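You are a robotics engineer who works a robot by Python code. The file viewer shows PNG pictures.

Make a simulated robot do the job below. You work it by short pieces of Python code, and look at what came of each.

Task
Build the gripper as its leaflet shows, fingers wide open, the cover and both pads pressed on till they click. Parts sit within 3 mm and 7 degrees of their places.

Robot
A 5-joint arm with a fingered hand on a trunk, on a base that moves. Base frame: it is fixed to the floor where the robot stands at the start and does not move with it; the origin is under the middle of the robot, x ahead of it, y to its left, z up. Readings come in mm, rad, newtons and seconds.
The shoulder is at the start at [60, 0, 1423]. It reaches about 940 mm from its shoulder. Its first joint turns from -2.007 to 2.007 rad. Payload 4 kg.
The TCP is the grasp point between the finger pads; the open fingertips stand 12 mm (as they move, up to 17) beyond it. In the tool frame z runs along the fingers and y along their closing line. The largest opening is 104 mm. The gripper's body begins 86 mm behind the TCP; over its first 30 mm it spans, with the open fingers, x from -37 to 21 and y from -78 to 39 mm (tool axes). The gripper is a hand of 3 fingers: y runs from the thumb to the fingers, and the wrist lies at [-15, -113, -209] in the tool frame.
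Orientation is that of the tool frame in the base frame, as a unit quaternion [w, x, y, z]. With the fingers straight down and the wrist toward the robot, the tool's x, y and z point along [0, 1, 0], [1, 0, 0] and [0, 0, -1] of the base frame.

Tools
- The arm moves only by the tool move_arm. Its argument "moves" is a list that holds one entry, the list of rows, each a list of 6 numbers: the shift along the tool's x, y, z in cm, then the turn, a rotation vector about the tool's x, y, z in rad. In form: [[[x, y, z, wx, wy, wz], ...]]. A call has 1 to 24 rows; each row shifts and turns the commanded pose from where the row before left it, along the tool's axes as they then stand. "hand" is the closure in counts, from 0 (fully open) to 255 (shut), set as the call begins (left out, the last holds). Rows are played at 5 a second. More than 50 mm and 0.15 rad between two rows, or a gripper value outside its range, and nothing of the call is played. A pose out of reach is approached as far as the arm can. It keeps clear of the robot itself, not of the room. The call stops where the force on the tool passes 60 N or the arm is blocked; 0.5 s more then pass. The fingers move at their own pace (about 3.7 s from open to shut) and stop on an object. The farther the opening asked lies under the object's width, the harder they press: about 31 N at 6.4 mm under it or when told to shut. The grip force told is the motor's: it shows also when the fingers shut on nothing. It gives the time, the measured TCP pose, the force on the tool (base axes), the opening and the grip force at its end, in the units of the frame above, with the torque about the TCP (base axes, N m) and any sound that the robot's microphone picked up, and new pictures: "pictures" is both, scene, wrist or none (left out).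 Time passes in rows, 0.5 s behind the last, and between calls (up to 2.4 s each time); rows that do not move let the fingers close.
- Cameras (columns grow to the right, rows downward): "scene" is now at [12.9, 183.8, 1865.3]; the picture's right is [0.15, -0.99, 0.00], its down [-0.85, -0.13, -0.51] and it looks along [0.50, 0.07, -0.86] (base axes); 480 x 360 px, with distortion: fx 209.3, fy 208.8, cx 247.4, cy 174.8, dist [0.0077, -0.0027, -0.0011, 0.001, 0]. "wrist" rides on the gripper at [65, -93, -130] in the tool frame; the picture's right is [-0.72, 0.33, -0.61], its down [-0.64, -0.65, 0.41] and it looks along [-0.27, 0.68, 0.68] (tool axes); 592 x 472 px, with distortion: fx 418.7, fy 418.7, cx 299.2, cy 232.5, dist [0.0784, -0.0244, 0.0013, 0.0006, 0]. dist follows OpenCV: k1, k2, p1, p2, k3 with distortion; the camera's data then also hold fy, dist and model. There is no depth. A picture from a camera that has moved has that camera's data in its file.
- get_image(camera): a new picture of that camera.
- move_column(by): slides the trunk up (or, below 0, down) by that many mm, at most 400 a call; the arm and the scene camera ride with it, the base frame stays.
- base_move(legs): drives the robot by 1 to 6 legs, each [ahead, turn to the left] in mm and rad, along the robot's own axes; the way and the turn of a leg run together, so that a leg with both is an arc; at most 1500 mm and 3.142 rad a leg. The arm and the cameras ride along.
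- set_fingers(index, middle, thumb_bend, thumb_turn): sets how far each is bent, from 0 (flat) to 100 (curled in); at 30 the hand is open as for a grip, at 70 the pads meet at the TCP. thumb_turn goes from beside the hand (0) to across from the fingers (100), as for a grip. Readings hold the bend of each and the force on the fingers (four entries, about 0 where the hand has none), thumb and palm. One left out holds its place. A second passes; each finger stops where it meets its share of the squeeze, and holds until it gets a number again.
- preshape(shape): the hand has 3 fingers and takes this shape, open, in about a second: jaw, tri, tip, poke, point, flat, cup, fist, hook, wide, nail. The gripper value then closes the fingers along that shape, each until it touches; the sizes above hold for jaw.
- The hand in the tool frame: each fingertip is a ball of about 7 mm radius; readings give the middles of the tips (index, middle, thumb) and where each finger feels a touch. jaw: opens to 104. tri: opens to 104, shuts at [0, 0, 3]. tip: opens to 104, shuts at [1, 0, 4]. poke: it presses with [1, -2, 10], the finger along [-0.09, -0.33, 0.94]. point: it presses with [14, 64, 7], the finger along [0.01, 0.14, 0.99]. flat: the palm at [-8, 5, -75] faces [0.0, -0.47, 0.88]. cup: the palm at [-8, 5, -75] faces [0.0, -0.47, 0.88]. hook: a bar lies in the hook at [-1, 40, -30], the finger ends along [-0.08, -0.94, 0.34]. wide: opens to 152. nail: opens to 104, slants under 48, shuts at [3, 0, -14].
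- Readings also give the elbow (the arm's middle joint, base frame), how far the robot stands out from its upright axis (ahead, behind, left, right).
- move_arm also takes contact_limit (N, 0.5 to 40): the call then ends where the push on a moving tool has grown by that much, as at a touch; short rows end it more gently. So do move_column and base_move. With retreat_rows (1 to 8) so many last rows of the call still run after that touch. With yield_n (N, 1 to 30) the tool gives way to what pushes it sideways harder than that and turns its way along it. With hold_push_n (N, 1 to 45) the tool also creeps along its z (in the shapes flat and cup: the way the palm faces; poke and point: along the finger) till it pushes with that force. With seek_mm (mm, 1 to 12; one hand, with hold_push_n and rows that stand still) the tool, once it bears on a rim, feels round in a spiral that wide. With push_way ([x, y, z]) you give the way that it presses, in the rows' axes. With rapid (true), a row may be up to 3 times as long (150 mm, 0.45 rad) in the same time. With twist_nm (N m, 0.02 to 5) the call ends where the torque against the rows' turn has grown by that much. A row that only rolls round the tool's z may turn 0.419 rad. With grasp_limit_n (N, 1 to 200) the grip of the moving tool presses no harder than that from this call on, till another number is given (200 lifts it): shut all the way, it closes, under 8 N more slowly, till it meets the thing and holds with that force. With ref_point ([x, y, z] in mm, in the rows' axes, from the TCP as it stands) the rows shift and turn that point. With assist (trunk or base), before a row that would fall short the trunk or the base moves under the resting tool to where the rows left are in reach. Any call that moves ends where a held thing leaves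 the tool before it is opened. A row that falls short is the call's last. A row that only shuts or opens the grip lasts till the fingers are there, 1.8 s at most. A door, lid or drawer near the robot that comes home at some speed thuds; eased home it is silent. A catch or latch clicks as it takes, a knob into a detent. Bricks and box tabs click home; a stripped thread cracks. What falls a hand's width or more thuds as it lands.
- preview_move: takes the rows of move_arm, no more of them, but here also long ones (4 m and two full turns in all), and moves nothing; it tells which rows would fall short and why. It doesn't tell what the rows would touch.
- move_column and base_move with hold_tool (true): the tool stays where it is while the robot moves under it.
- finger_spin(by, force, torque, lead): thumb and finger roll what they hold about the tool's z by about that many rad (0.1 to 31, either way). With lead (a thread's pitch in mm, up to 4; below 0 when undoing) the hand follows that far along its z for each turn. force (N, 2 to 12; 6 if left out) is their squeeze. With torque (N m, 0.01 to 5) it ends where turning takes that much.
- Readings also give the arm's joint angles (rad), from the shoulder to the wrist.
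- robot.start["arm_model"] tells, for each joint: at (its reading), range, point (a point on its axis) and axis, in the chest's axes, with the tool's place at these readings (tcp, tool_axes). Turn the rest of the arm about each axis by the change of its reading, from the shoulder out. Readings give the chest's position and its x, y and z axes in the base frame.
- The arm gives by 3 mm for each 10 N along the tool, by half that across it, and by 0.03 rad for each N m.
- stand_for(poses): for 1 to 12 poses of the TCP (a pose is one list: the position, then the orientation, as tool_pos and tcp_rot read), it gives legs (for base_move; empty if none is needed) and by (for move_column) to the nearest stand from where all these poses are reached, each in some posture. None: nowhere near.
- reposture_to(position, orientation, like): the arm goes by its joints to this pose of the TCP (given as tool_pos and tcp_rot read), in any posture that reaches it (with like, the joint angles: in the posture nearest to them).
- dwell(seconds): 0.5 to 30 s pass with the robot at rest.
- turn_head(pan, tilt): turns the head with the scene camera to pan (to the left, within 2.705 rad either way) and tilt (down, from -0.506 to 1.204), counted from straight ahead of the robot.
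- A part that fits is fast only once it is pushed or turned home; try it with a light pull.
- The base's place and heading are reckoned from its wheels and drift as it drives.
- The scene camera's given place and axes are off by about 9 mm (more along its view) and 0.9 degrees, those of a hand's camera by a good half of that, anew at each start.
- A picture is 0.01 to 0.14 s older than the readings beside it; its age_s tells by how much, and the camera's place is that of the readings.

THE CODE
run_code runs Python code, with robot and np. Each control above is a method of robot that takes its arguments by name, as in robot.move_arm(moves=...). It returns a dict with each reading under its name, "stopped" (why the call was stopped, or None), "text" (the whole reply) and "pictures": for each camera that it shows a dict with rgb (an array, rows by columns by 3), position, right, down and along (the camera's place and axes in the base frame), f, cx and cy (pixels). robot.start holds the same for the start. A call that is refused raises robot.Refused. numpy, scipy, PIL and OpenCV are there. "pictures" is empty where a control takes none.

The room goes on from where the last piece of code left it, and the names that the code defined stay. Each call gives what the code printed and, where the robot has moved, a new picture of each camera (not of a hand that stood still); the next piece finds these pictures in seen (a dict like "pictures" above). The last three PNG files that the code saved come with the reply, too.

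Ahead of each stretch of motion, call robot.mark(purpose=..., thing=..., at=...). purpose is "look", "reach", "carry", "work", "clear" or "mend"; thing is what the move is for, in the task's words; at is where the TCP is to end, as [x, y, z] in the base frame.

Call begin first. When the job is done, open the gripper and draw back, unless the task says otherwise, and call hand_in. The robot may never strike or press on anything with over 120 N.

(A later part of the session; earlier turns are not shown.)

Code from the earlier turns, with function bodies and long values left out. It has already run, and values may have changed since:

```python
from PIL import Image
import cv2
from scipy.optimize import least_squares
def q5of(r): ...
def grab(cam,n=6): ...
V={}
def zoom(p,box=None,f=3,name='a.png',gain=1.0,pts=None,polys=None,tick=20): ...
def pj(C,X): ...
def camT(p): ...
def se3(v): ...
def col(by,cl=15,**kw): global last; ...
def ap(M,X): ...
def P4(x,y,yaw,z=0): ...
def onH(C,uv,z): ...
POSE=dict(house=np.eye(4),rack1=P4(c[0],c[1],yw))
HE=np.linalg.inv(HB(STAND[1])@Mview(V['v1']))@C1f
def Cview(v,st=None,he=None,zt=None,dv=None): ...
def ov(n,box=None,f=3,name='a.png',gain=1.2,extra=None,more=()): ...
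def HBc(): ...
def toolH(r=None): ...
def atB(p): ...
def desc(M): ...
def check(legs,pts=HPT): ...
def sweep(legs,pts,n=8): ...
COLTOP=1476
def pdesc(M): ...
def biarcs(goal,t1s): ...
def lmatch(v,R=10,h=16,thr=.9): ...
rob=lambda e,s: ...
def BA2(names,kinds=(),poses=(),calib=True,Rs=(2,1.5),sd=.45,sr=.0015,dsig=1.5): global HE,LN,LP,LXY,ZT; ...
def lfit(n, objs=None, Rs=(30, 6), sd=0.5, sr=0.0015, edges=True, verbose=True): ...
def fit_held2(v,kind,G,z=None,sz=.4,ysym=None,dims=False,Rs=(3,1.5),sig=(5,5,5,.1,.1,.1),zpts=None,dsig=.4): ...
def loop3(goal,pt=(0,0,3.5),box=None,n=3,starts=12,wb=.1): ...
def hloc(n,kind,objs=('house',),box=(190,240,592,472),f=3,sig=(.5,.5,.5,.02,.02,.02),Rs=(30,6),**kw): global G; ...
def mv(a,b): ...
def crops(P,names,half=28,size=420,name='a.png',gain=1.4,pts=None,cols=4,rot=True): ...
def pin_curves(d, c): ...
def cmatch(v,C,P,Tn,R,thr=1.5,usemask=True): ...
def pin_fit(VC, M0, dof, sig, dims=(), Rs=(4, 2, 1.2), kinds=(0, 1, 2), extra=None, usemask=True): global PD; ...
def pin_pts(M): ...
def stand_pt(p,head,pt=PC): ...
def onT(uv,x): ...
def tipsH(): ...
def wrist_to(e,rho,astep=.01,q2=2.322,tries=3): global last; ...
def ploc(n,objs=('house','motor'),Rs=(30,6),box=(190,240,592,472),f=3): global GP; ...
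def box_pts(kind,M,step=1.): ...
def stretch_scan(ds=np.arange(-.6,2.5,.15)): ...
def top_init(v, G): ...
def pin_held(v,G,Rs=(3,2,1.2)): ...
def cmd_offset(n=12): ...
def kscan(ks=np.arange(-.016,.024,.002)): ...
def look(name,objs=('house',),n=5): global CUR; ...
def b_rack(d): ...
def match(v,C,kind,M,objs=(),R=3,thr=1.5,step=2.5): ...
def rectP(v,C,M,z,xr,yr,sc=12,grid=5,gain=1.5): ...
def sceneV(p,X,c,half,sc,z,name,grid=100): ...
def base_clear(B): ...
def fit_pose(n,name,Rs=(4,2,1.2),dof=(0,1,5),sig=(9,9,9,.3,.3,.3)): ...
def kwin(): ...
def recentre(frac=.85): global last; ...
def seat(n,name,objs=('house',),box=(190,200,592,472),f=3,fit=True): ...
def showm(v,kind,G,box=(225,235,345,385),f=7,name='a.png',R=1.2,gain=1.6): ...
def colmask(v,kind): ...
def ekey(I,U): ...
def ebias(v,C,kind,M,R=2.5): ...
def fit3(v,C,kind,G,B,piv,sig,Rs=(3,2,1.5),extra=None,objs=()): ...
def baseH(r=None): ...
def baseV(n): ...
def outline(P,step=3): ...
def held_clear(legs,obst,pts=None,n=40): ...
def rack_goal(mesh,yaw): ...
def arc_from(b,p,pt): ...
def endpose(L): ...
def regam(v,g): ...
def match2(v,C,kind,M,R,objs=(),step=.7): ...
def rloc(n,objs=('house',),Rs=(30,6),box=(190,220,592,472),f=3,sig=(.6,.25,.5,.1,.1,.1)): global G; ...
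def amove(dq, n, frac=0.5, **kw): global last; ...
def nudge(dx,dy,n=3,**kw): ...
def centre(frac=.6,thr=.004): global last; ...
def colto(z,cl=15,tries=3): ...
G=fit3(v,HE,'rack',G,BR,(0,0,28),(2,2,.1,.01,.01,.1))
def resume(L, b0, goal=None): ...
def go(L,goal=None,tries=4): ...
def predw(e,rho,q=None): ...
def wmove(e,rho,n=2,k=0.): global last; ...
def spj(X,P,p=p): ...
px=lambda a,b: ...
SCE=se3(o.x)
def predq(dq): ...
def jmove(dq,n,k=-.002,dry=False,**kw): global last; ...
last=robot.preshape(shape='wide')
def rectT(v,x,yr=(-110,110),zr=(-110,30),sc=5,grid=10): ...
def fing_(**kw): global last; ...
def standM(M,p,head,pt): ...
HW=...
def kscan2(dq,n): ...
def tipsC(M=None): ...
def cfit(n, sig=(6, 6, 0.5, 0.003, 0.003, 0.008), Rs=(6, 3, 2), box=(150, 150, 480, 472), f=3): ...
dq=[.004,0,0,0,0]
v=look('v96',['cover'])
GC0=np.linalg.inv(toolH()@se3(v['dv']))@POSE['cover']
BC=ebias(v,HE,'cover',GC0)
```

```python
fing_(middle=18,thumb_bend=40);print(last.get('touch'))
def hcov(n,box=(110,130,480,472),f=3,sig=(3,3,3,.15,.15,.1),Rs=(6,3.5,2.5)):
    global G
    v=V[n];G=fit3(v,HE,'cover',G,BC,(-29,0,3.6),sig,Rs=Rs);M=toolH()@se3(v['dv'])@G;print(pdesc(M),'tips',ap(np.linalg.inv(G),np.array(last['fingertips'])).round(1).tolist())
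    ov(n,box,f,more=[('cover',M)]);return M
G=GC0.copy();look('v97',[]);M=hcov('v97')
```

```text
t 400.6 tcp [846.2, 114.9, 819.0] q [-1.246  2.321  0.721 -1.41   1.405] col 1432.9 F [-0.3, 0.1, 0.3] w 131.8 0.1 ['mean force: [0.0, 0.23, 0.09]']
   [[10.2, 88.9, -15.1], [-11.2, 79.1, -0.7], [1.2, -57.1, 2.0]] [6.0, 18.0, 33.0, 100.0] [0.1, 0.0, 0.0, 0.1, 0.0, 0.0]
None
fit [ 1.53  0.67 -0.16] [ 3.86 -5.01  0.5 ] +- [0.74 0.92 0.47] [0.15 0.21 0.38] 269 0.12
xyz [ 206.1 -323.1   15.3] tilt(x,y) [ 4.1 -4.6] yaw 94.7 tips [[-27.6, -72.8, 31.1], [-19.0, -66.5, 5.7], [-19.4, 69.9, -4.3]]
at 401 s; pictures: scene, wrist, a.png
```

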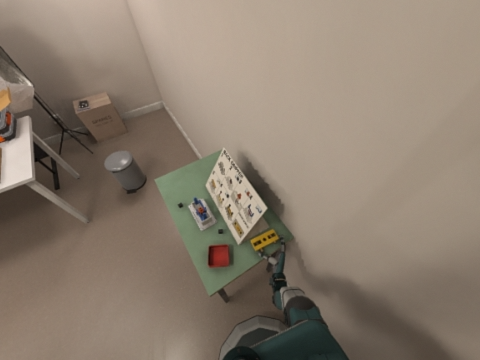

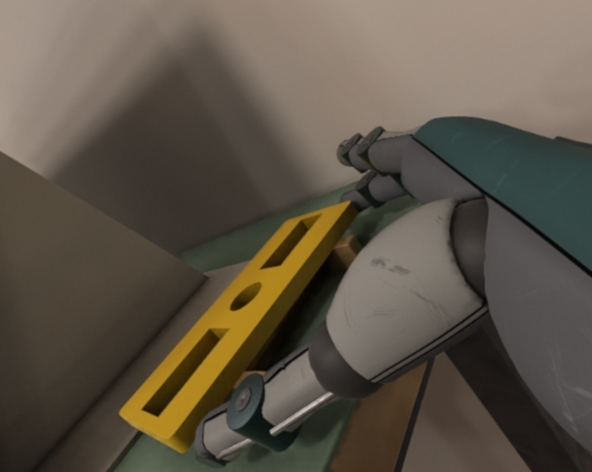

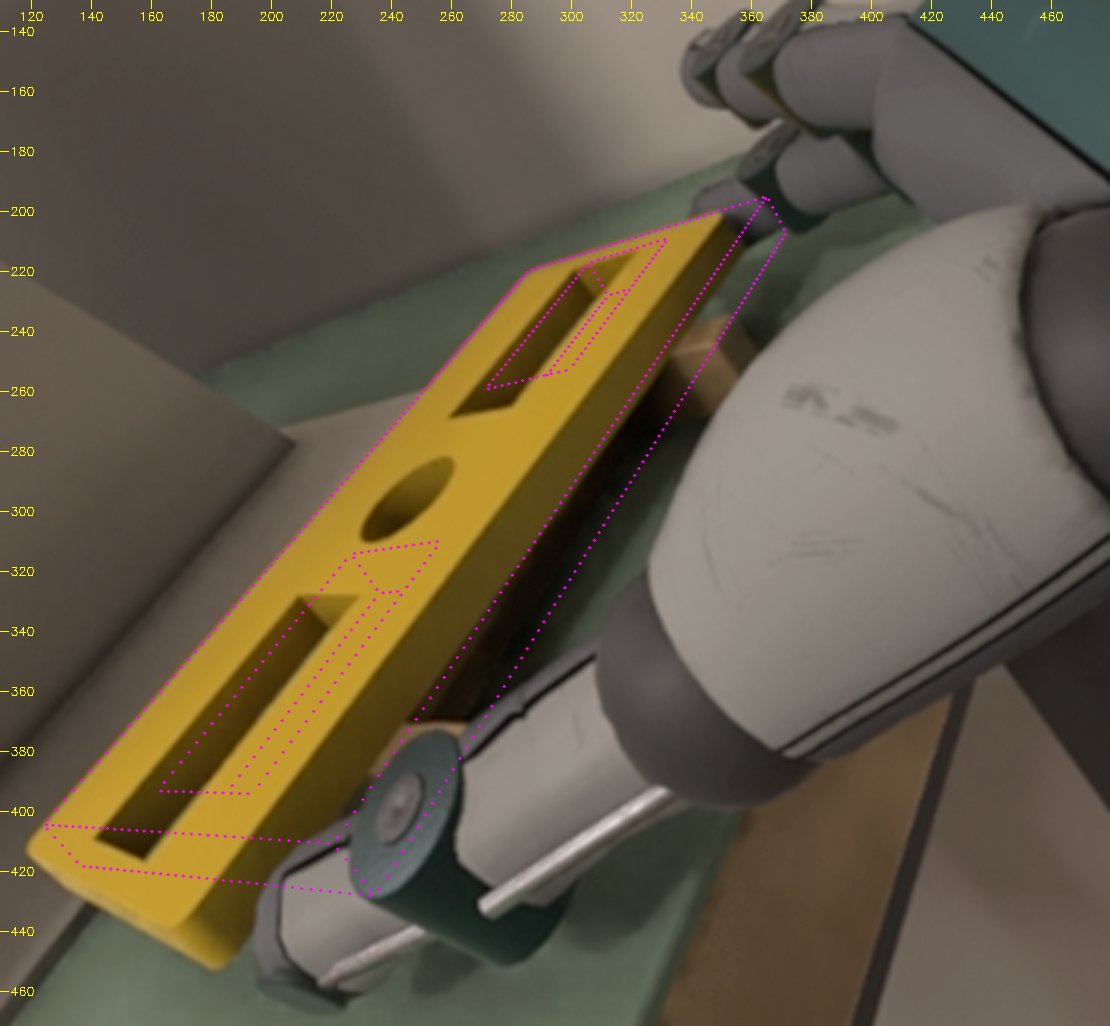

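```python
v=V['v97'];C=Cview(v);c1=onH(v,(110+25/3,130+850/3),20.5) if False else None
def onZ(C,u,z):
    o=least_squares(lambda x:pj(C,[x[0],x[1],z])[0]-u,C[:2,3]+150*C[:2,2]);return o.x
a=onZ(C,(118,413),20.5);b_=onZ(C,(285,219.5),20.5);c_=onZ(C,(351,200),20.5);d_=onZ(C,(169,439),20.5);print(a,b_,c_,d_)
ce=(a+b_+c_+d_)/4;ax=(a+d_-b_-c_);POSE['cover']=P4(*ce,np.arctan2(ax[1],ax[0])-np.pi/2,13);print(pdesc(POSE['cover']))
POSE['cover']=fit3(v,C,'cover',POSE['cover'],BC,(0,0,3.6),(3,3,2,.05,.05,.05),Rs=(4,3,2));print(pdesc(POSE['cover']));v['objs']=['cover'];ov('v97',(80,130,480,472),3);print(tipsC())
p=grab('scene',5);zoom(p,(200,200,320,290),9,'b.png',1.2);
```

```text
[ 137.905 -275.747] [ 273.151 -286.601] [ 265.949 -345.11 ] [ 132.528 -331.759]
xyz [ 202.4 -309.8   13. ] tilt(x,y) [0. 0.] yaw 84.9
fit [-0.29  0.28  0.1 ] [ 0.03  0.15 -0.6 ] +- [0.27 0.05 0.11] [0.07 0.09 0.15] 390 0.12
xyz [ 202.1 -310.1   13.1] tilt(x,y) [0.  0.1] yaw 84.2
[[-28.3, -84.2, 26.0], [-19.1, -74.4, 1.9], [-44.3, 60.0, 0.7], [-41.1, -11.1, 3.3]]
at 401 s; pictures: a.png, b.png
```

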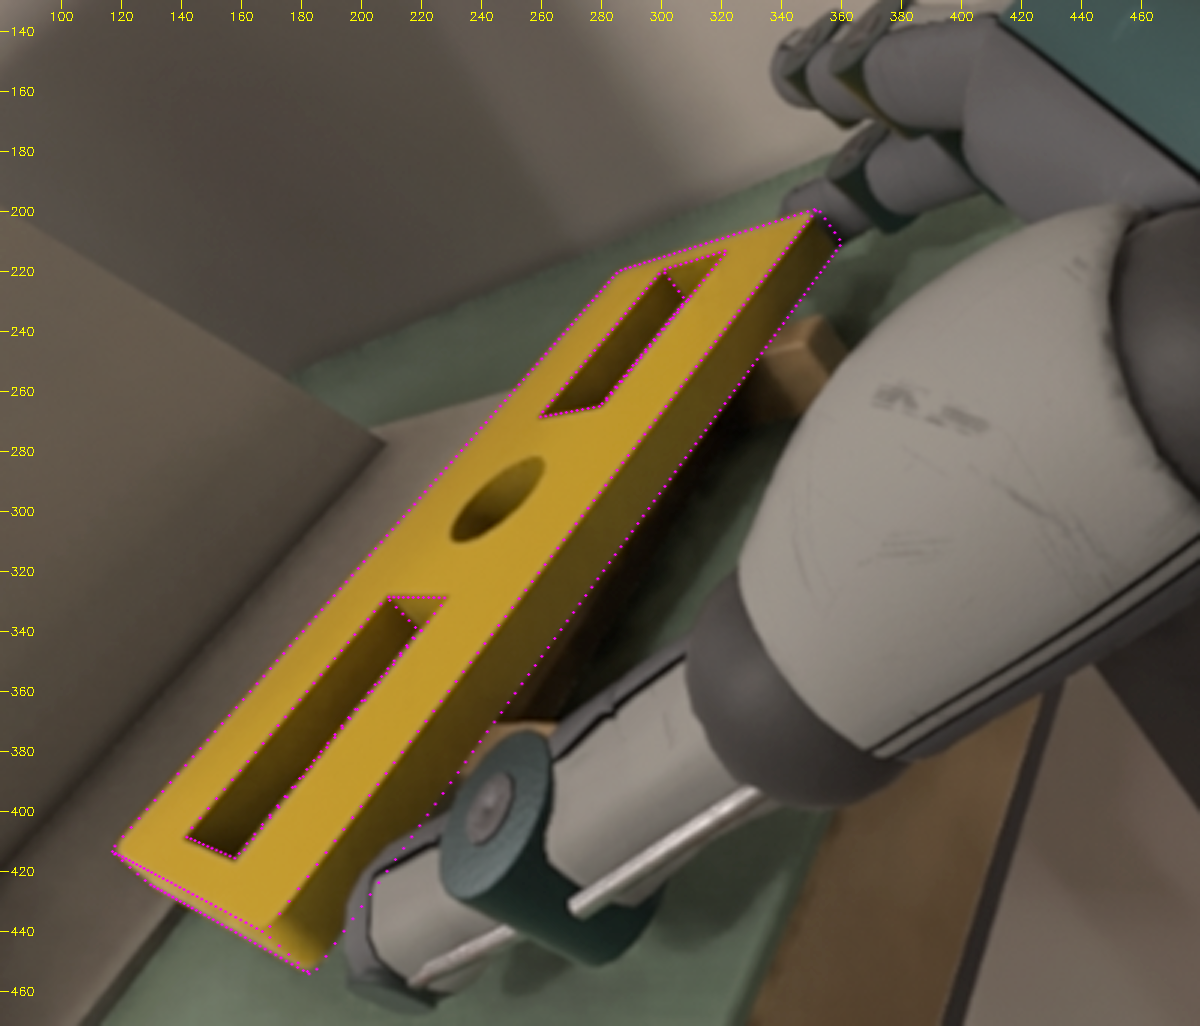

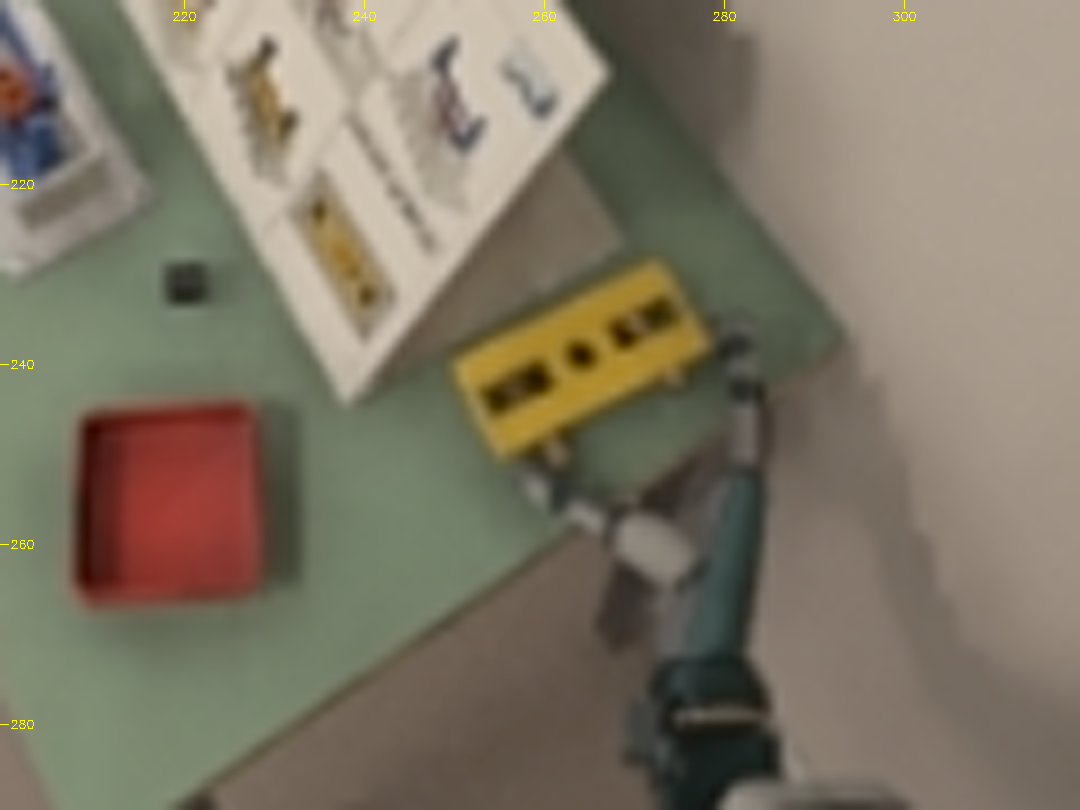

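```python
print(V['v97'].keys())
for n in V:
    r=V[n].get('r')
    if r and (r['fingertips'][2][1]<-45): print(n,r['shape'],r['fingertips'],r['bend'])
```

```text
dict_keys(['w', 's', 'r', 'st', 'dv', 'objs', 'g', 'm', 'mm'])
v1 jaw [[4.9, 58.5, 3.1], [-11.6, 58.4, 3.2], [-0.4, -58.1, 1.9]] [30.0, 30.0, 30.0, 97.0]
v2 tip [[1.3, 57.5, 2.8], [-9.9, -4.7, -44.9], [-0.4, -58.1, 1.9]] [31.0, 92.0, 30.0, 97.0]
v3 tip [[1.0, 58.2, 1.9], [-8.7, -3.8, -47.3], [0.1, -59.6, 1.0]] [30.0, 93.0, 30.0, 97.0]
v4 tip [[1.0, 58.2, 1.9], [-8.7, -3.8, -47.3], [0.1, -59.6, 1.0]] [30.0, 93.0, 30.0, 97.0]
v5 tip [[1.0, 58.2, 1.9], [-8.7, -3.8, -47.3], [0.1, -59.6, 1.0]] [30.0, 93.0, 30.0, 97.0]
v6 tip [[1.0, 58.2, 1.9], [-8.7, -3.8, -47.3], [0.1, -59.6, 1.0]] [30.0, 93.0, 30.0, 97.0]
v7 tip [[1.0, 58.2, 1.9], [-8.7, -3.8, -47.3], [0.1, -59.6, 1.0]] [30.0, 93.0, 30.0, 97.0]
v8 tip [[1.0, 58.2, 1.9], [-8.7, -3.8, -47.3], [0.1, -59.6, 1.0]] [30.0, 93.0, 30.0, 97.0]
v88 wide [[6.1, 80.7, -13.3], [-10.1, 77.7, -11.4], [-1.0, -82.5, -12.6]] [15.0, 20.0, 0.0, 100.0]
v89 fingers [[10.2, 79.9, -11.1], [-11.4, 76.8, -4.5], [-16.7, -65.5, -3.9]] [16.0, 20.0, 9.0, 100.0]
v90 fingers [[10.5, 88.9, -15.5], [-11.2, 95.3, -9.9], [18.7, -69.8, -2.9]] [6.0, 8.0, 26.0, 88.0]
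v91 fingers [[10.5, 88.9, -15.5], [-11.2, 95.3, -9.9], [4.1, -68.7, -1.6]] [6.0, 8.0, 24.0, 98.0]
v92 fingers [[10.5, 88.9, -15.5], [-11.2, 95.3, -9.9], [4.1, -68.7, -1.6]] [6.0, 8.0, 24.0, 98.0]
v93 fingers [[10.2, 88.2, -14.8], [-11.2, 95.3, -9.9], [4.8, -67.4, -2.2]] [7.0, 8.0, 24.0, 99.0]
v94 fingers [[10.2, 88.9, -15.1], [-11.2, 95.3, -9.9], [3.8, -69.0, -1.7]] [6.0, 8.0, 28.0, 96.0]
v95 fingers [[10.2, 88.9, -15.1], [-11.2, 95.3, -9.9], [4.0, -70.5, -2.6]] [6.0, 8.0, 28.0, 96.0]
v96 fingers [[10.2, 88.9, -15.1], [-11.2, 95.3, -9.9], [4.0, -70.5, -2.6]] [6.0, 8.0, 28.0, 96.0]
v97 fingers [[10.2, 88.9, -15.1], [-11.2, 79.1, -0.7], [1.2, -57.1, 2.0]] [6.0, 18.0, 33.0, 100.0]
at 401 s; pictures: none, as the robot has not moved
```

```python
ims=[]
for n in ['v96','v97','v5','v85']:
    F=np.array(V[n]['r']['fingertips']);im=rectT(V[n],F[2,0]+8,(-90,0),(-70,20),6)
    cv2.circle(im,(int((F[2,1]+90)*6),int((20-F[2,2])*6)),42,(255,0,255),1);ims.append(im)
Image.fromarray(np.vstack([np.hstack(ims[:2]),np.hstack(ims[2:])])).save('a.png')
ims=[zoom(V[n]['w'],(320,110,420,220),6,None,1.6,pts=pj(HE,np.array(V[n]['r']['fingertips'])),tick=10) for n in ['v96','v97']]
Image.fromarray(np.hstack(ims)).save('b.png')
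```

```text
at 401 s; pictures: a.png, b.png
```

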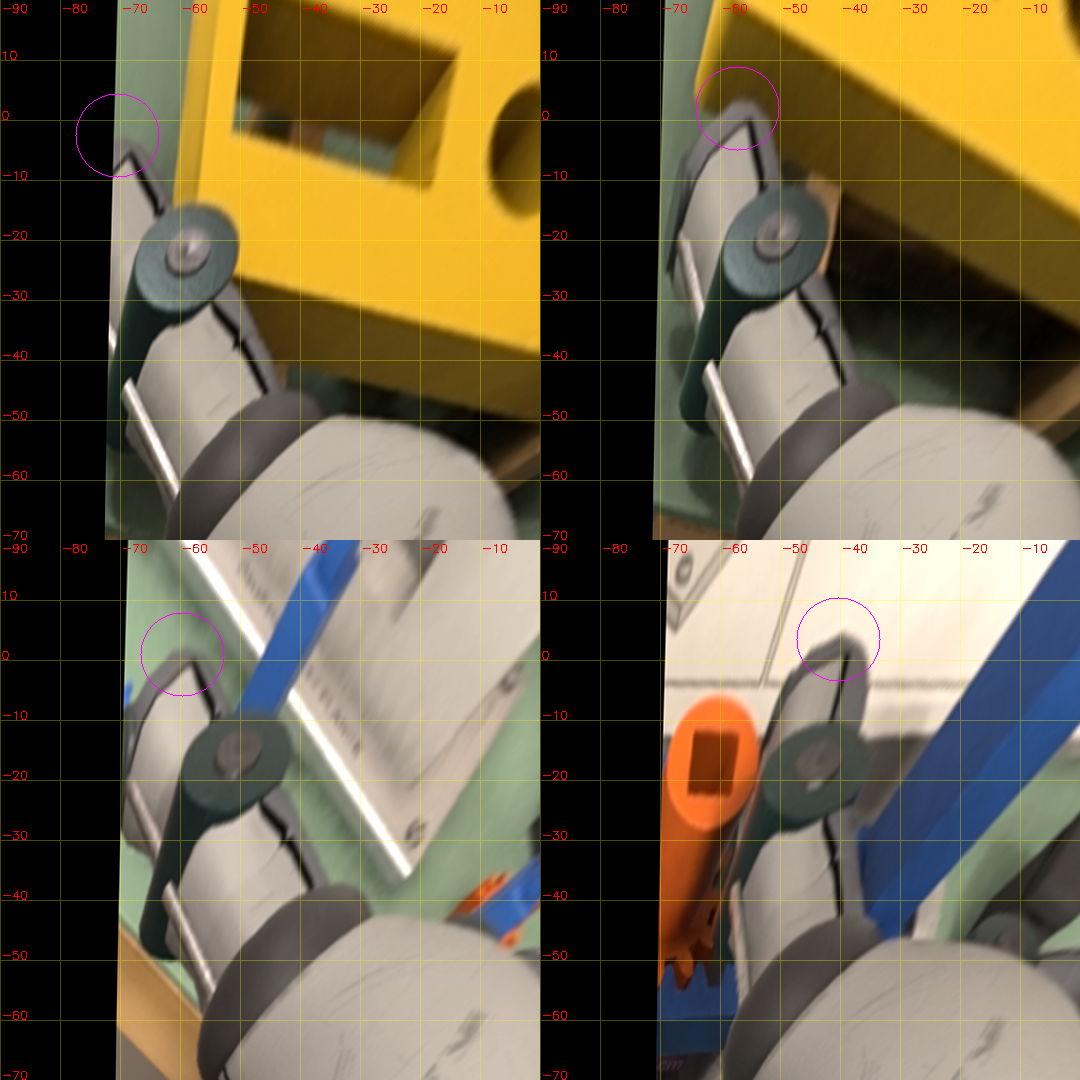

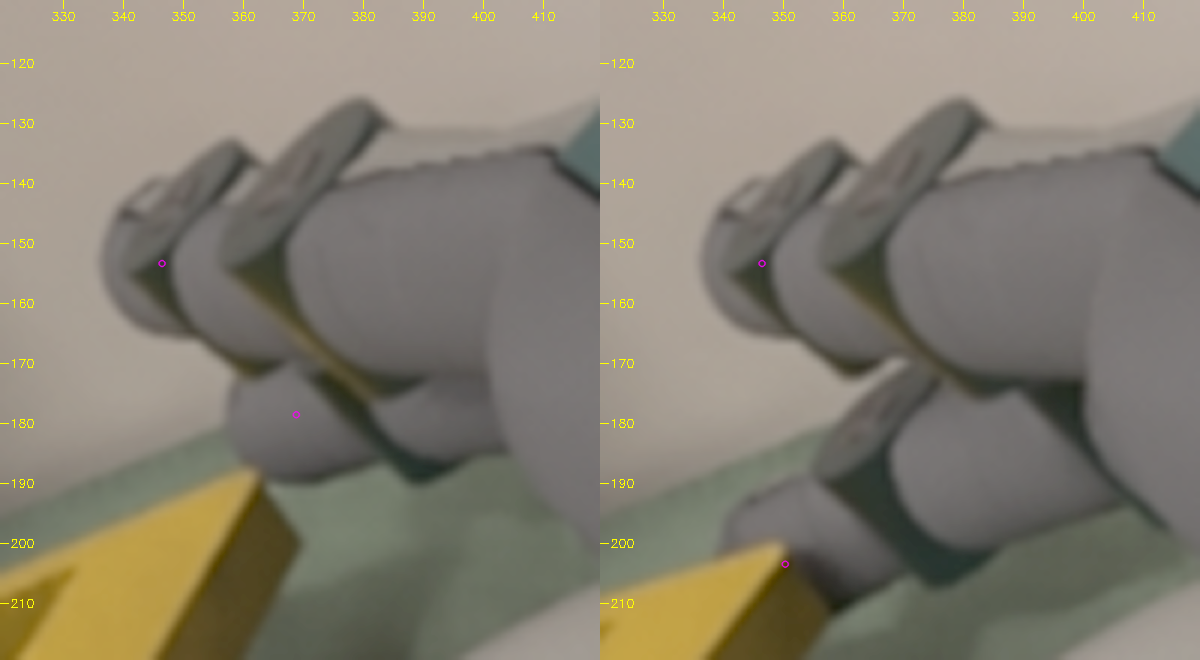

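```python
Cn=lambda n:Cview(V[n])
print('panel rear corner',onZ(Cn('v92'),(241,314),1),onZ(Cn('v97'),(208,277),1),onZ(Cn('v90'),(257,320),1))
print('panel foot',onZ(Cn('v92'),(122,470),1),onZ(Cn('v97'),(55,470),1))
print('plate corner',onZ(Cn('v91'),(290,257),1),onZ(Cn('v12'),(281,239),1),'front',onZ(Cn('v12'),(220,451),1),onZ(Cn('v91'),(190,440),1))
ims=[rectP(V[n],Cn(n),np.eye(4),12.65,(110,300),(-385,-220),4,10,1.3) for n in ['v97','v93']]
Image.fromarray(np.hstack(ims)).save('a.png')
X=HBc()@camT(p)@SCE;print(spj(X,[[202.1,-310.1,20.5]],p));sceneV(p,X,(100,-300),(260,200),2.2,20,'b.png',50)
zoom(V['v91']['w'],None,2,'c.png',1.3);
```

```text
panel rear corner [ 263.681 -179.834] [ 264.631 -178.547] [ 267.762 -178.786]
panel foot [ 131.535 -172.719] [ 113.232 -200.998]
plate corner [ 269.118 -260.551] [ 269.884 -264.052] front [  80.103 -257.411] [  92.577 -244.182]
[[264.453 239.444]]
at 401 s; pictures: a.png, b.png, c.png
```

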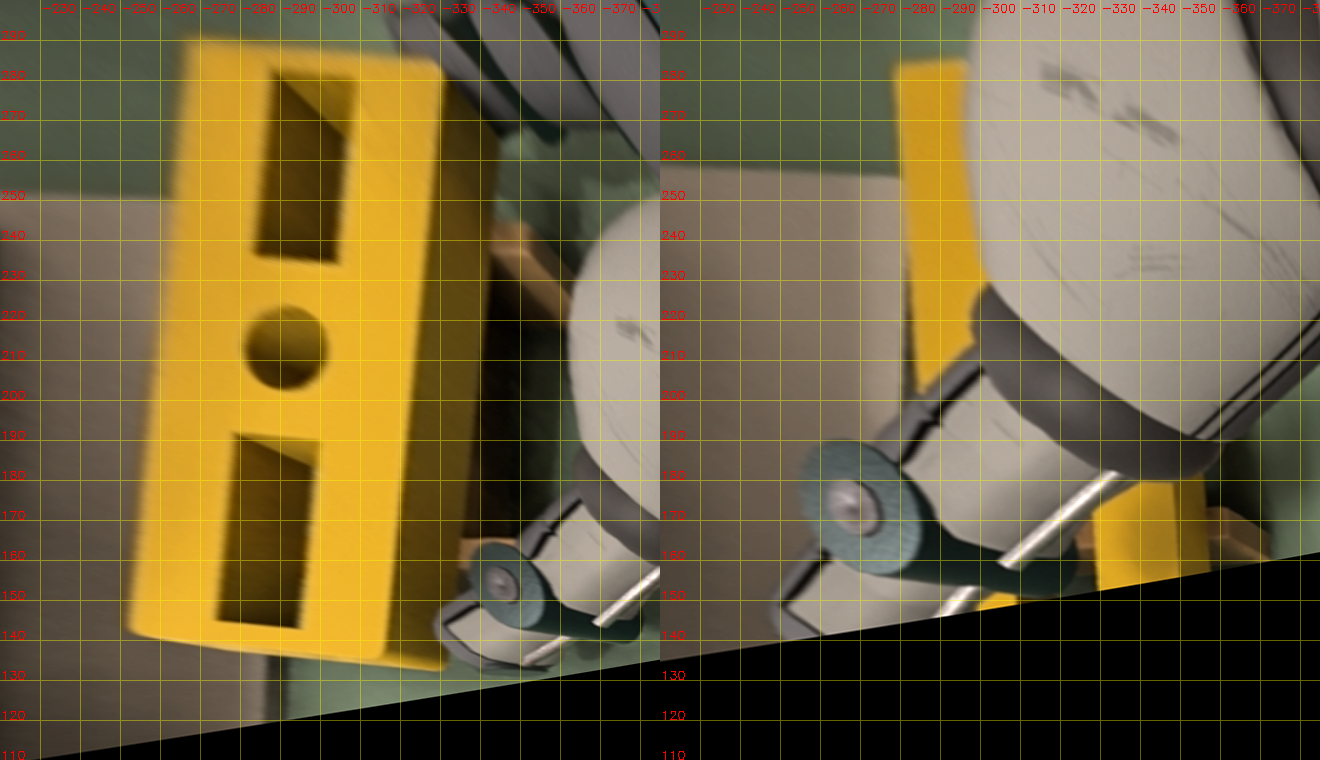

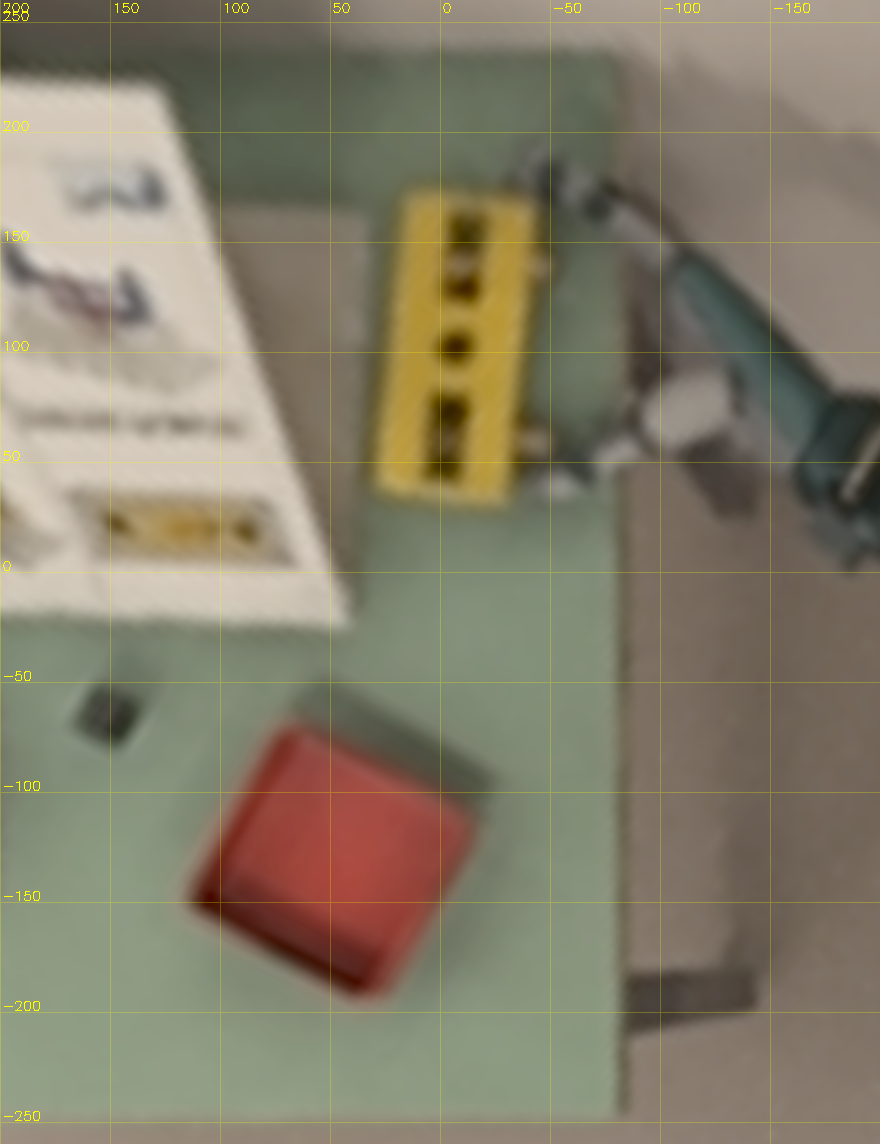

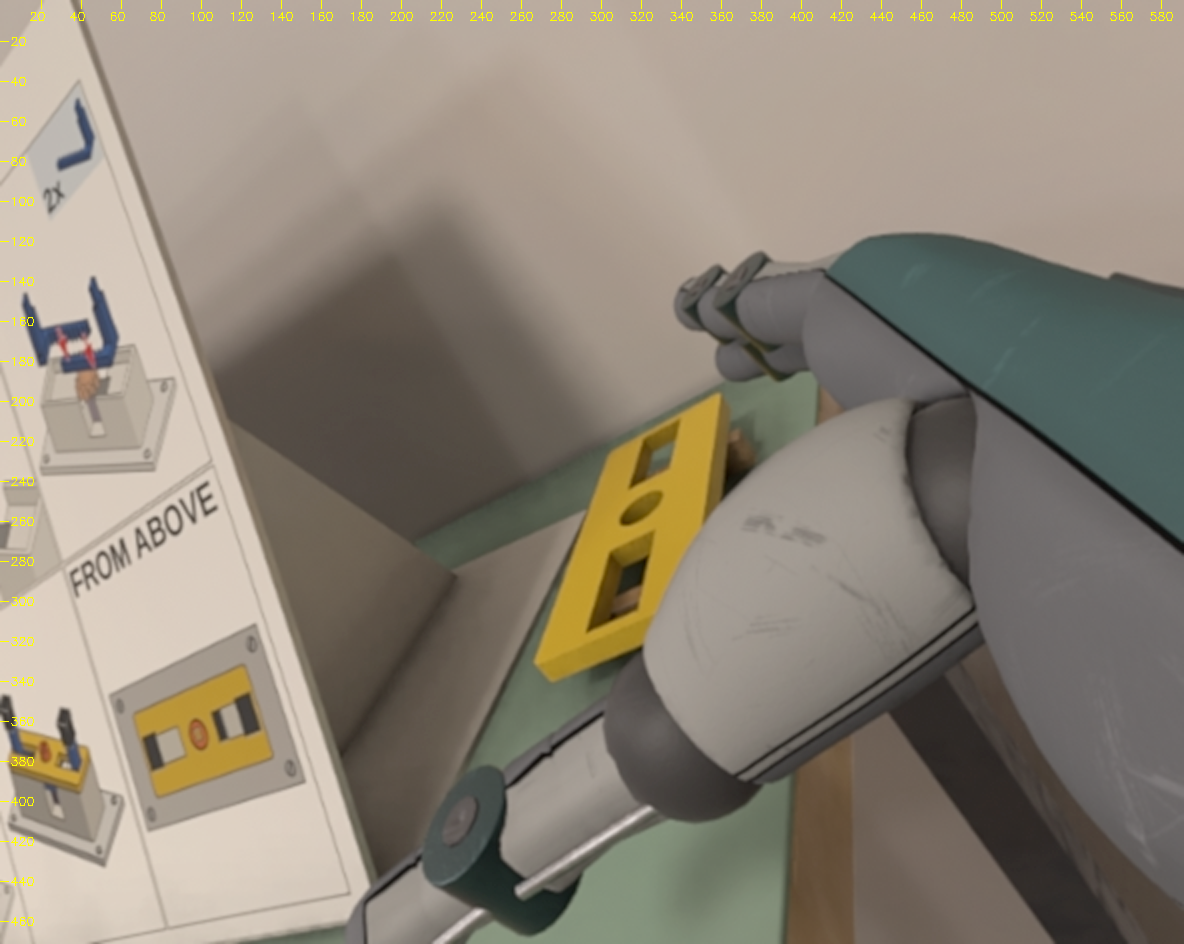

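```python
def onX(u,x):
    o=least_squares(lambda y:pj(HE,[x,y[0],y[1]])[0]-u,[20,-20]);return o.x
def splay(u,tip,ls=(15,17,19)):
    a=onX(u,tip[0]+8);c=HE[1:3,3];d=(a-c)/np.linalg.norm(a-c);r=np.array(tip[1:])-c;lat=d[0]*r[1]-d[1]*r[0]
    return a.round(1),round(lat,1),[round(np.degrees(np.arctan2(d[0],d[1])-np.arcsin(min(lat/l,1))),1) for l in ls]
print('middle18',splay((365,180.5),[-11.2,79.1,-.7]))
print('index6 DIP',splay((350.5,144.5),[10.2,88.9,-15.1]),'PIP',onX((370,140),18.2))
for x in(-19,-20): print('middle8 low end of DIP',onX((393,183),x))
print('mid8 DIP axis',splay((384,172),[-11.2,95.3,-9.9]))
zoom(V['v5']['w'],(290,130,420,260),8,'a.png',1.6,pts=pj(HE,np.array(V['v5']['r']['fingertips'])),tick=10);
zoom(V['v1']['w'],(290,130,420,280),7,'b.png',1.6,pts=pj(HE,np.array(V['v1']['r']['fingertips'])),tick=10);
```

```text
middle18 (array([ 75.4, -20.2]), np.float64(14.3), [np.float64(-15.9), np.float64(-0.6), np.float64(7.9)])
index6 DIP (array([ 68.8, -32.6]), np.float64(4.6), [np.float64(40.9), np.float64(43.0), np.float64(44.7)]) PIP [ 55.744 -48.567]
middle8 low end of DIP [ 90.19  -21.894]
middle8 low end of DIP [ 92.467 -20.544]
mid8 DIP axis (array([ 71., -34.]), np.float64(8.4), [np.float64(25.6), np.float64(30.0), np.float64(33.4)])
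at 401 s; pictures: a.png, b.png
```

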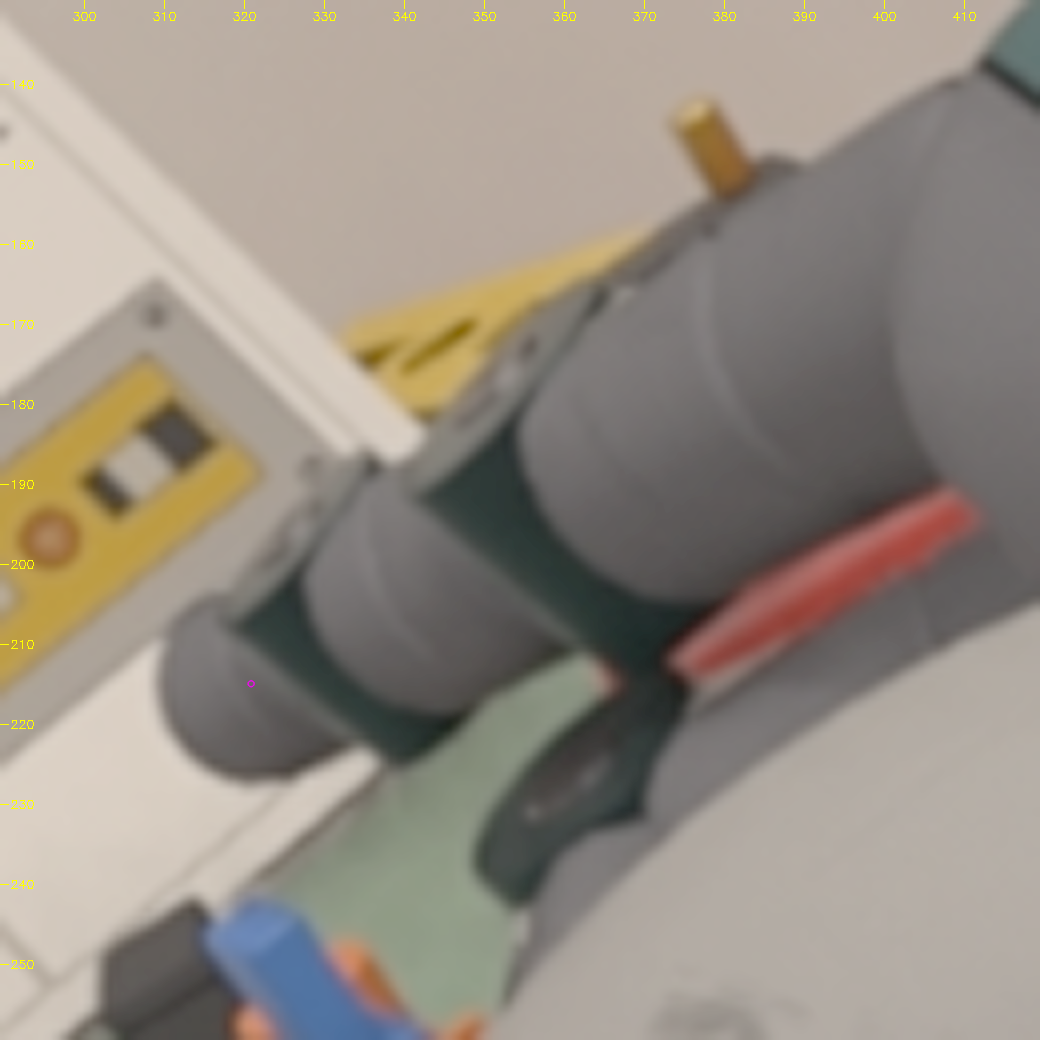

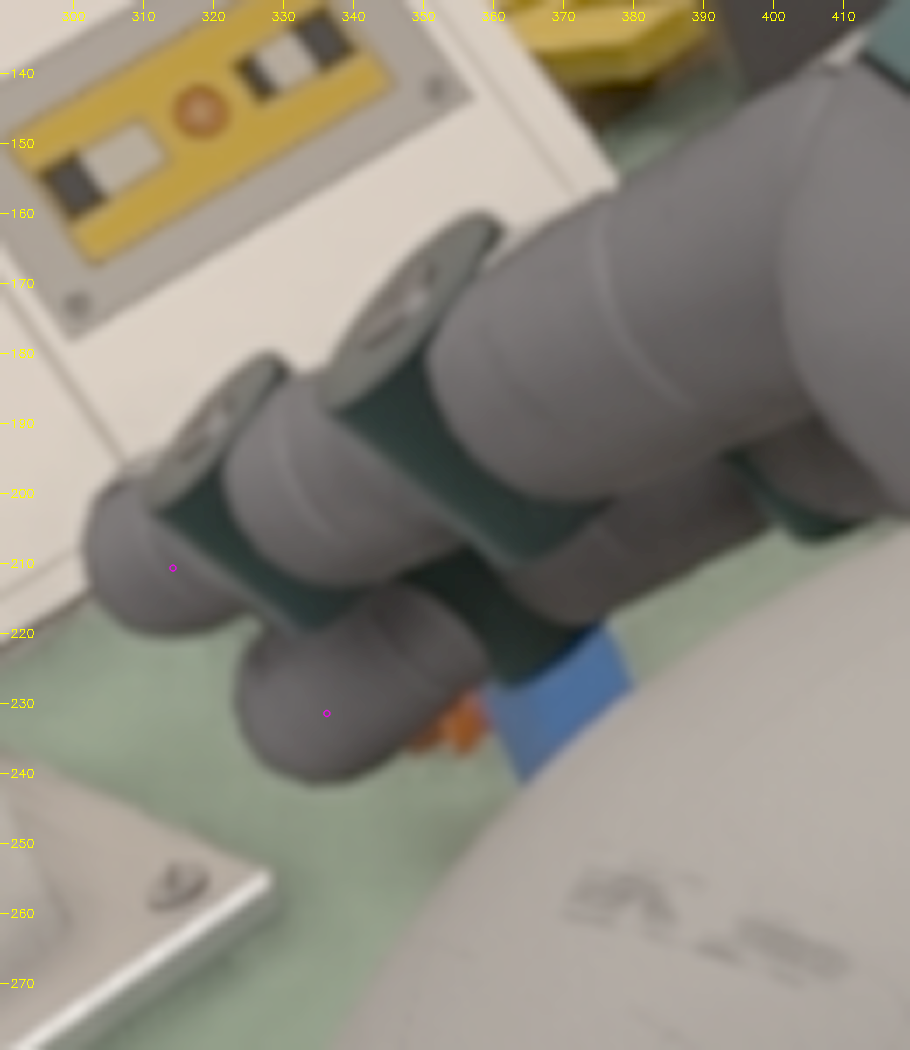

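```python
POSE['cover']=P4(202.1,-310.1,np.radians(84.2),13)
robot.mark(purpose='mend',thing='cover',at=atB([152,-276,19]))
fing_(middle=4,index=2)
colto(COLTOP,None);print(tipsC(),last['bend'])
M,d=predw(18,8.5);q=q5of(last);a=.30-q[2];DQ=np.array([0,0,a,-a+d[0],d[1]]);Mq=predq(DQ);print(DQ,desc(Mq))
b=baseH();Bi=np.linalg.inv(P4(*b))
ph=ap(POSE['cover'],[29+10,55,3.6])[0];gh=standM(Mq,ph,np.radians(50),(-2,-8,3));print(ph,gh,base_clear(gh[None]))
g0=gh+[0,0,-.07]
for L in biarcs(g0,np.arange(-.8,-.05,.1)):
    print(L.round(2).tolist(),np.round(check(L,HW)),sweep(L,[[0,0,0]],2)[:,0,:2].round().tolist())
```

```text
t 401.9 tcp [846.2, 114.9, 819.0] q [-1.246  2.321  0.721 -1.41   1.405] col 1432.9 F [-0.4, -0.1, 1.0] w 140.2 0.1 ['mean force: [0.16, 0.0, -0.14]']
   [[10.3, 94.5, -21.3], [-11.0, 101.3, -14.7], [2.9, -59.5, 1.7]] [1.0, 4.0, 32.0, 100.0] [0.0, 0.0, 0.0, 0.1, 0.0, 0.0]
q2 2.321 win (np.float64(-0.006), np.float64(0.012))
t 402.6 tcp [845.4, 115.7, 818.7] q [-1.244  2.33   0.707 -1.405  1.405] col 1432.9 F [0.9, -0.3, 0.5] w 139.5 0.1 []
t 403.7 tcp [846.6, 114.9, 861.0] q [-1.246  2.328  0.709 -1.405  1.405] col 1476.7 F [-0.7, 0.9, 0.1] w 138.3 0.1 []
[[-31.8, -91.3, 70.3], [-26.6, -99.3, 49.0], [-42.9, 59.3, 44.7], [-39.8, -11.6, 46.0]] [2.0, 4.0, 32.0, 100.0]
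[ 0.     0.    -0.409  0.503 -0.145] xyz [ 261.5 -230.3   91.7] head 98.8 e 18.0 rho 8.5
[ 151.323 -265.742   16.6  ] [-516.498 -374.903   -1.067] [70.827]
[[-368.53, -0.8], [-251.75, -0.12]] [31. 66.] [[195.0, -342.0], [184.0, -422.0], [142.0, -490.0], [85.0, -414.0], [32.0, -335.0]]
[[-300.01, -0.7], [-317.6, -0.22]] [28. 66.] [[195.0, -342.0], [197.0, -416.0], [174.0, -486.0], [99.0, -414.0], [32.0, -335.0]]
[[-231.79, -0.6], [-383.16, -0.32]] [25. 66.] [[195.0, -342.0], [210.0, -410.0], [205.0, -479.0], [112.0, -414.0], [32.0, -335.0]]
[[-163.86, -0.5], [-448.43, -0.42]] [23. 66.] [[195.0, -342.0], [223.0, -404.0], [235.0, -470.0], [126.0, -413.0], [32.0, -335.0]]
[[-96.23, -0.4], [-513.41, -0.52]] [22. 66.] [[195.0, -342.0], [235.0, -396.0], [264.0, -457.0], [140.0, -411.0], [32.0, -335.0]]
[[-28.89, -0.3], [-578.1, -0.62]] [20. 66.] [[195.0, -342.0], [247.0, -388.0], [291.0, -441.0], [153.0, -408.0], [32.0, -335.0]]
[[38.17, -0.2], [-642.49, -0.72]] [19. 66.] [[195.0, -342.0], [258.0, -380.0], [317.0, -423.0], [166.0, -405.0], [32.0, -335.0]]
[[104.93, -0.1], [-706.58, -0.82]] [12. 66.] [[195.0, -342.0], [269.0, -370.0], [341.0, -402.0], [179.0, -401.0], [32.0, -335.0]]
at 404 s; pictures: scene, wrist
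```

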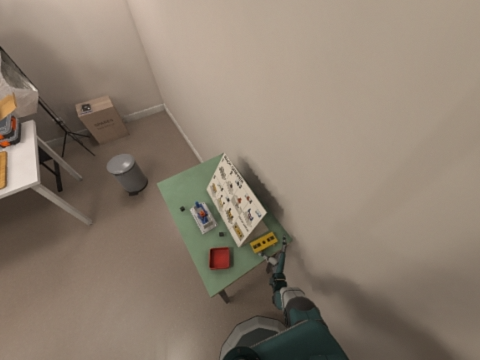

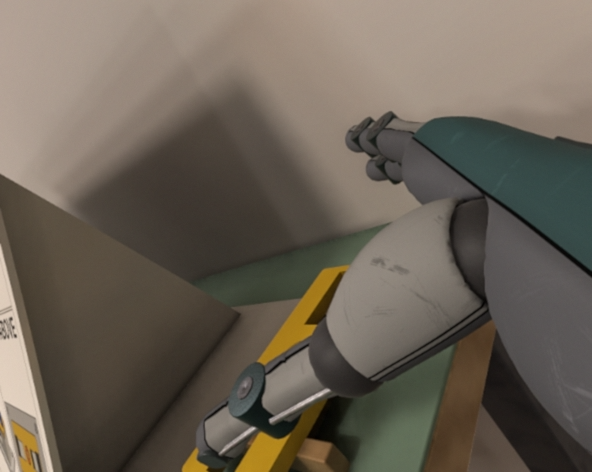

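```python
fing_(thumb_bend=70)
L=next(biarcs(g0,[-.72]));go(L,g0);print(last['text'].split('\n')[-1])
print(last['fingertips'],last['bend'])
v=look('v98',['cover']);lfit('v98',Rs=(80,6),edges=False);ov('v98',None,2)
```

```text
t 404.9 tcp [846.6, 115.2, 861.4] q [-1.246  2.327  0.71  -1.407  1.405] col 1476.6 F [0.0, -0.5, 0.1] w 104.5 0.0 ['mean force: [-0.14, -0.02, -0.16]']
   [[10.3, 94.5, -21.3], [-11.0, 101.3, -14.7], [1.8, -22.3, 5.3]] [2.0, 4.0, 33.0, 100.0] [0.1, 0.0, 0.1, 0.0, 0.0, 0.0]
q2 2.327 win (np.float64(-0.012), np.float64(0.006))
t 409.4 tcp [691.6, 61.0, 861.9] q [-1.244  2.328  0.712 -1.407  1.405] col 1476.1 F [0.5, 0.4, -0.2] w 108.5 0.1 []
  base want [-516.498 -374.903   -1.137] odom [-515.779 -384.306   -1.108] xyz [  30.3 -329.    60. ] head 45.5 e 8.6 rho 5.4
stops so far: 40
[[10.3, 94.5, -21.3], [-11.0, 101.3, -14.7], [0.9, -24.5, 6.3]] [2.0, 4.0, 33.0, 100.0]
v98 leaf 12 0.08 [] dv [ 0.5  0.1 -0.1] xyz [  36.9 -336.7   60.5] head 43.5 e 8.6 rho 5.4 shift [  6.6  -7.7 -34.4]
at 409 s; pictures: scene, wrist, a.png
```

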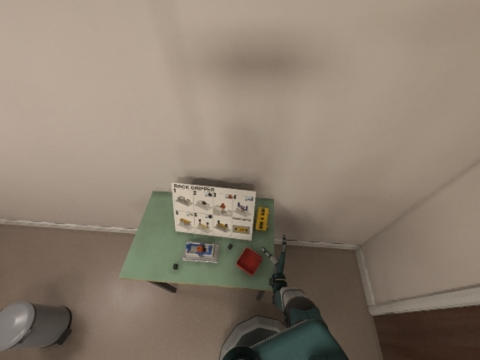

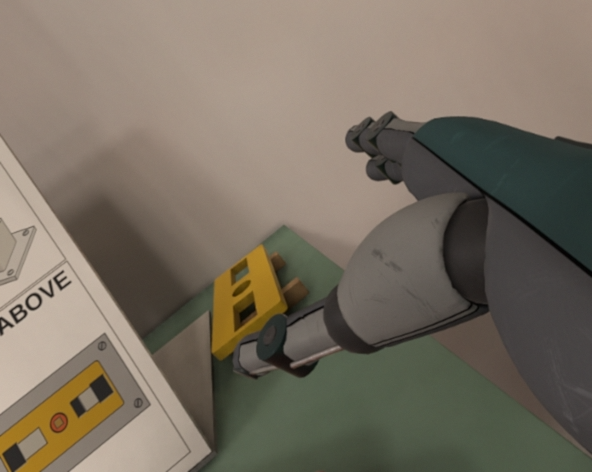

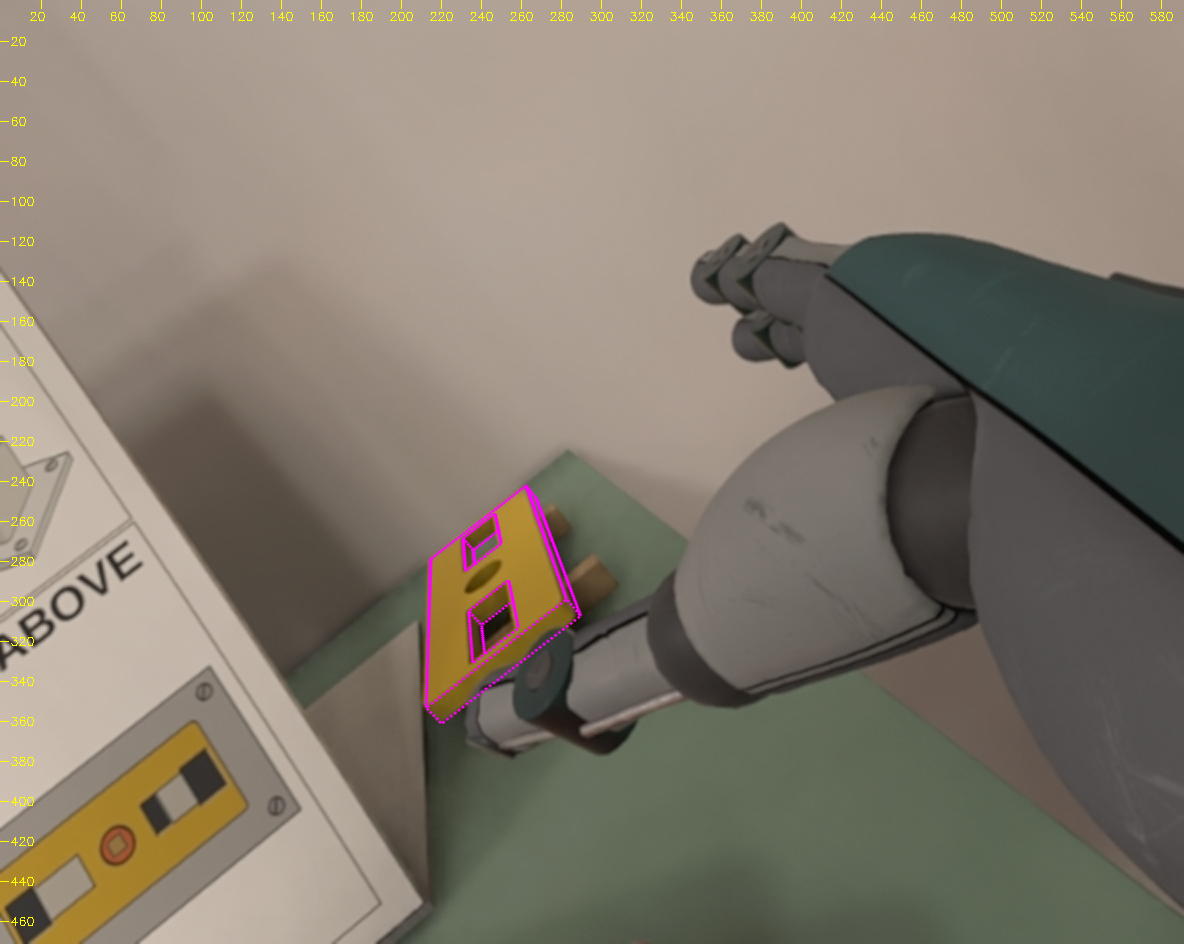

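```python
zoom(V['v98']['w'],(200,230,330,330),8,'b.png',1.3,tick=10)
fing_(thumb_bend=95)
M,d=predw(18,8.5);q=q5of(last);a=.31-q[2];DQ=np.array([0,0,a,-a+d[0],d[1]]);print(desc(predq(DQ)))
for n in (6,8,10): k=kscan2(DQ,n)
```

```text
t 410.4 tcp [691.4, 61.1, 862.0] q [-1.246  2.328  0.712 -1.407  1.405] col 1476.1 F [0.2, 0.6, -0.4] w 79.3 0.0 ['mean force: [0.07, -0.32, 0.06]']
   [[10.3, 94.5, -21.3], [-11.0, 101.3, -14.7], [4.3, 2.9, 0.9]] [2.0, 4.0, 82.0, 100.0] [0.1, 0.1, 0.0, 0.1, 0.0, 0.0]
xyz [ 164.2 -321.4   89.1] head 45.7 e 18.0 rho 8.5
6 ............Oooooo.......
8 ........ooooOoooo........
10 ......ooooooOooo.........
at 410 s; pictures: scene, wrist, b.png
```

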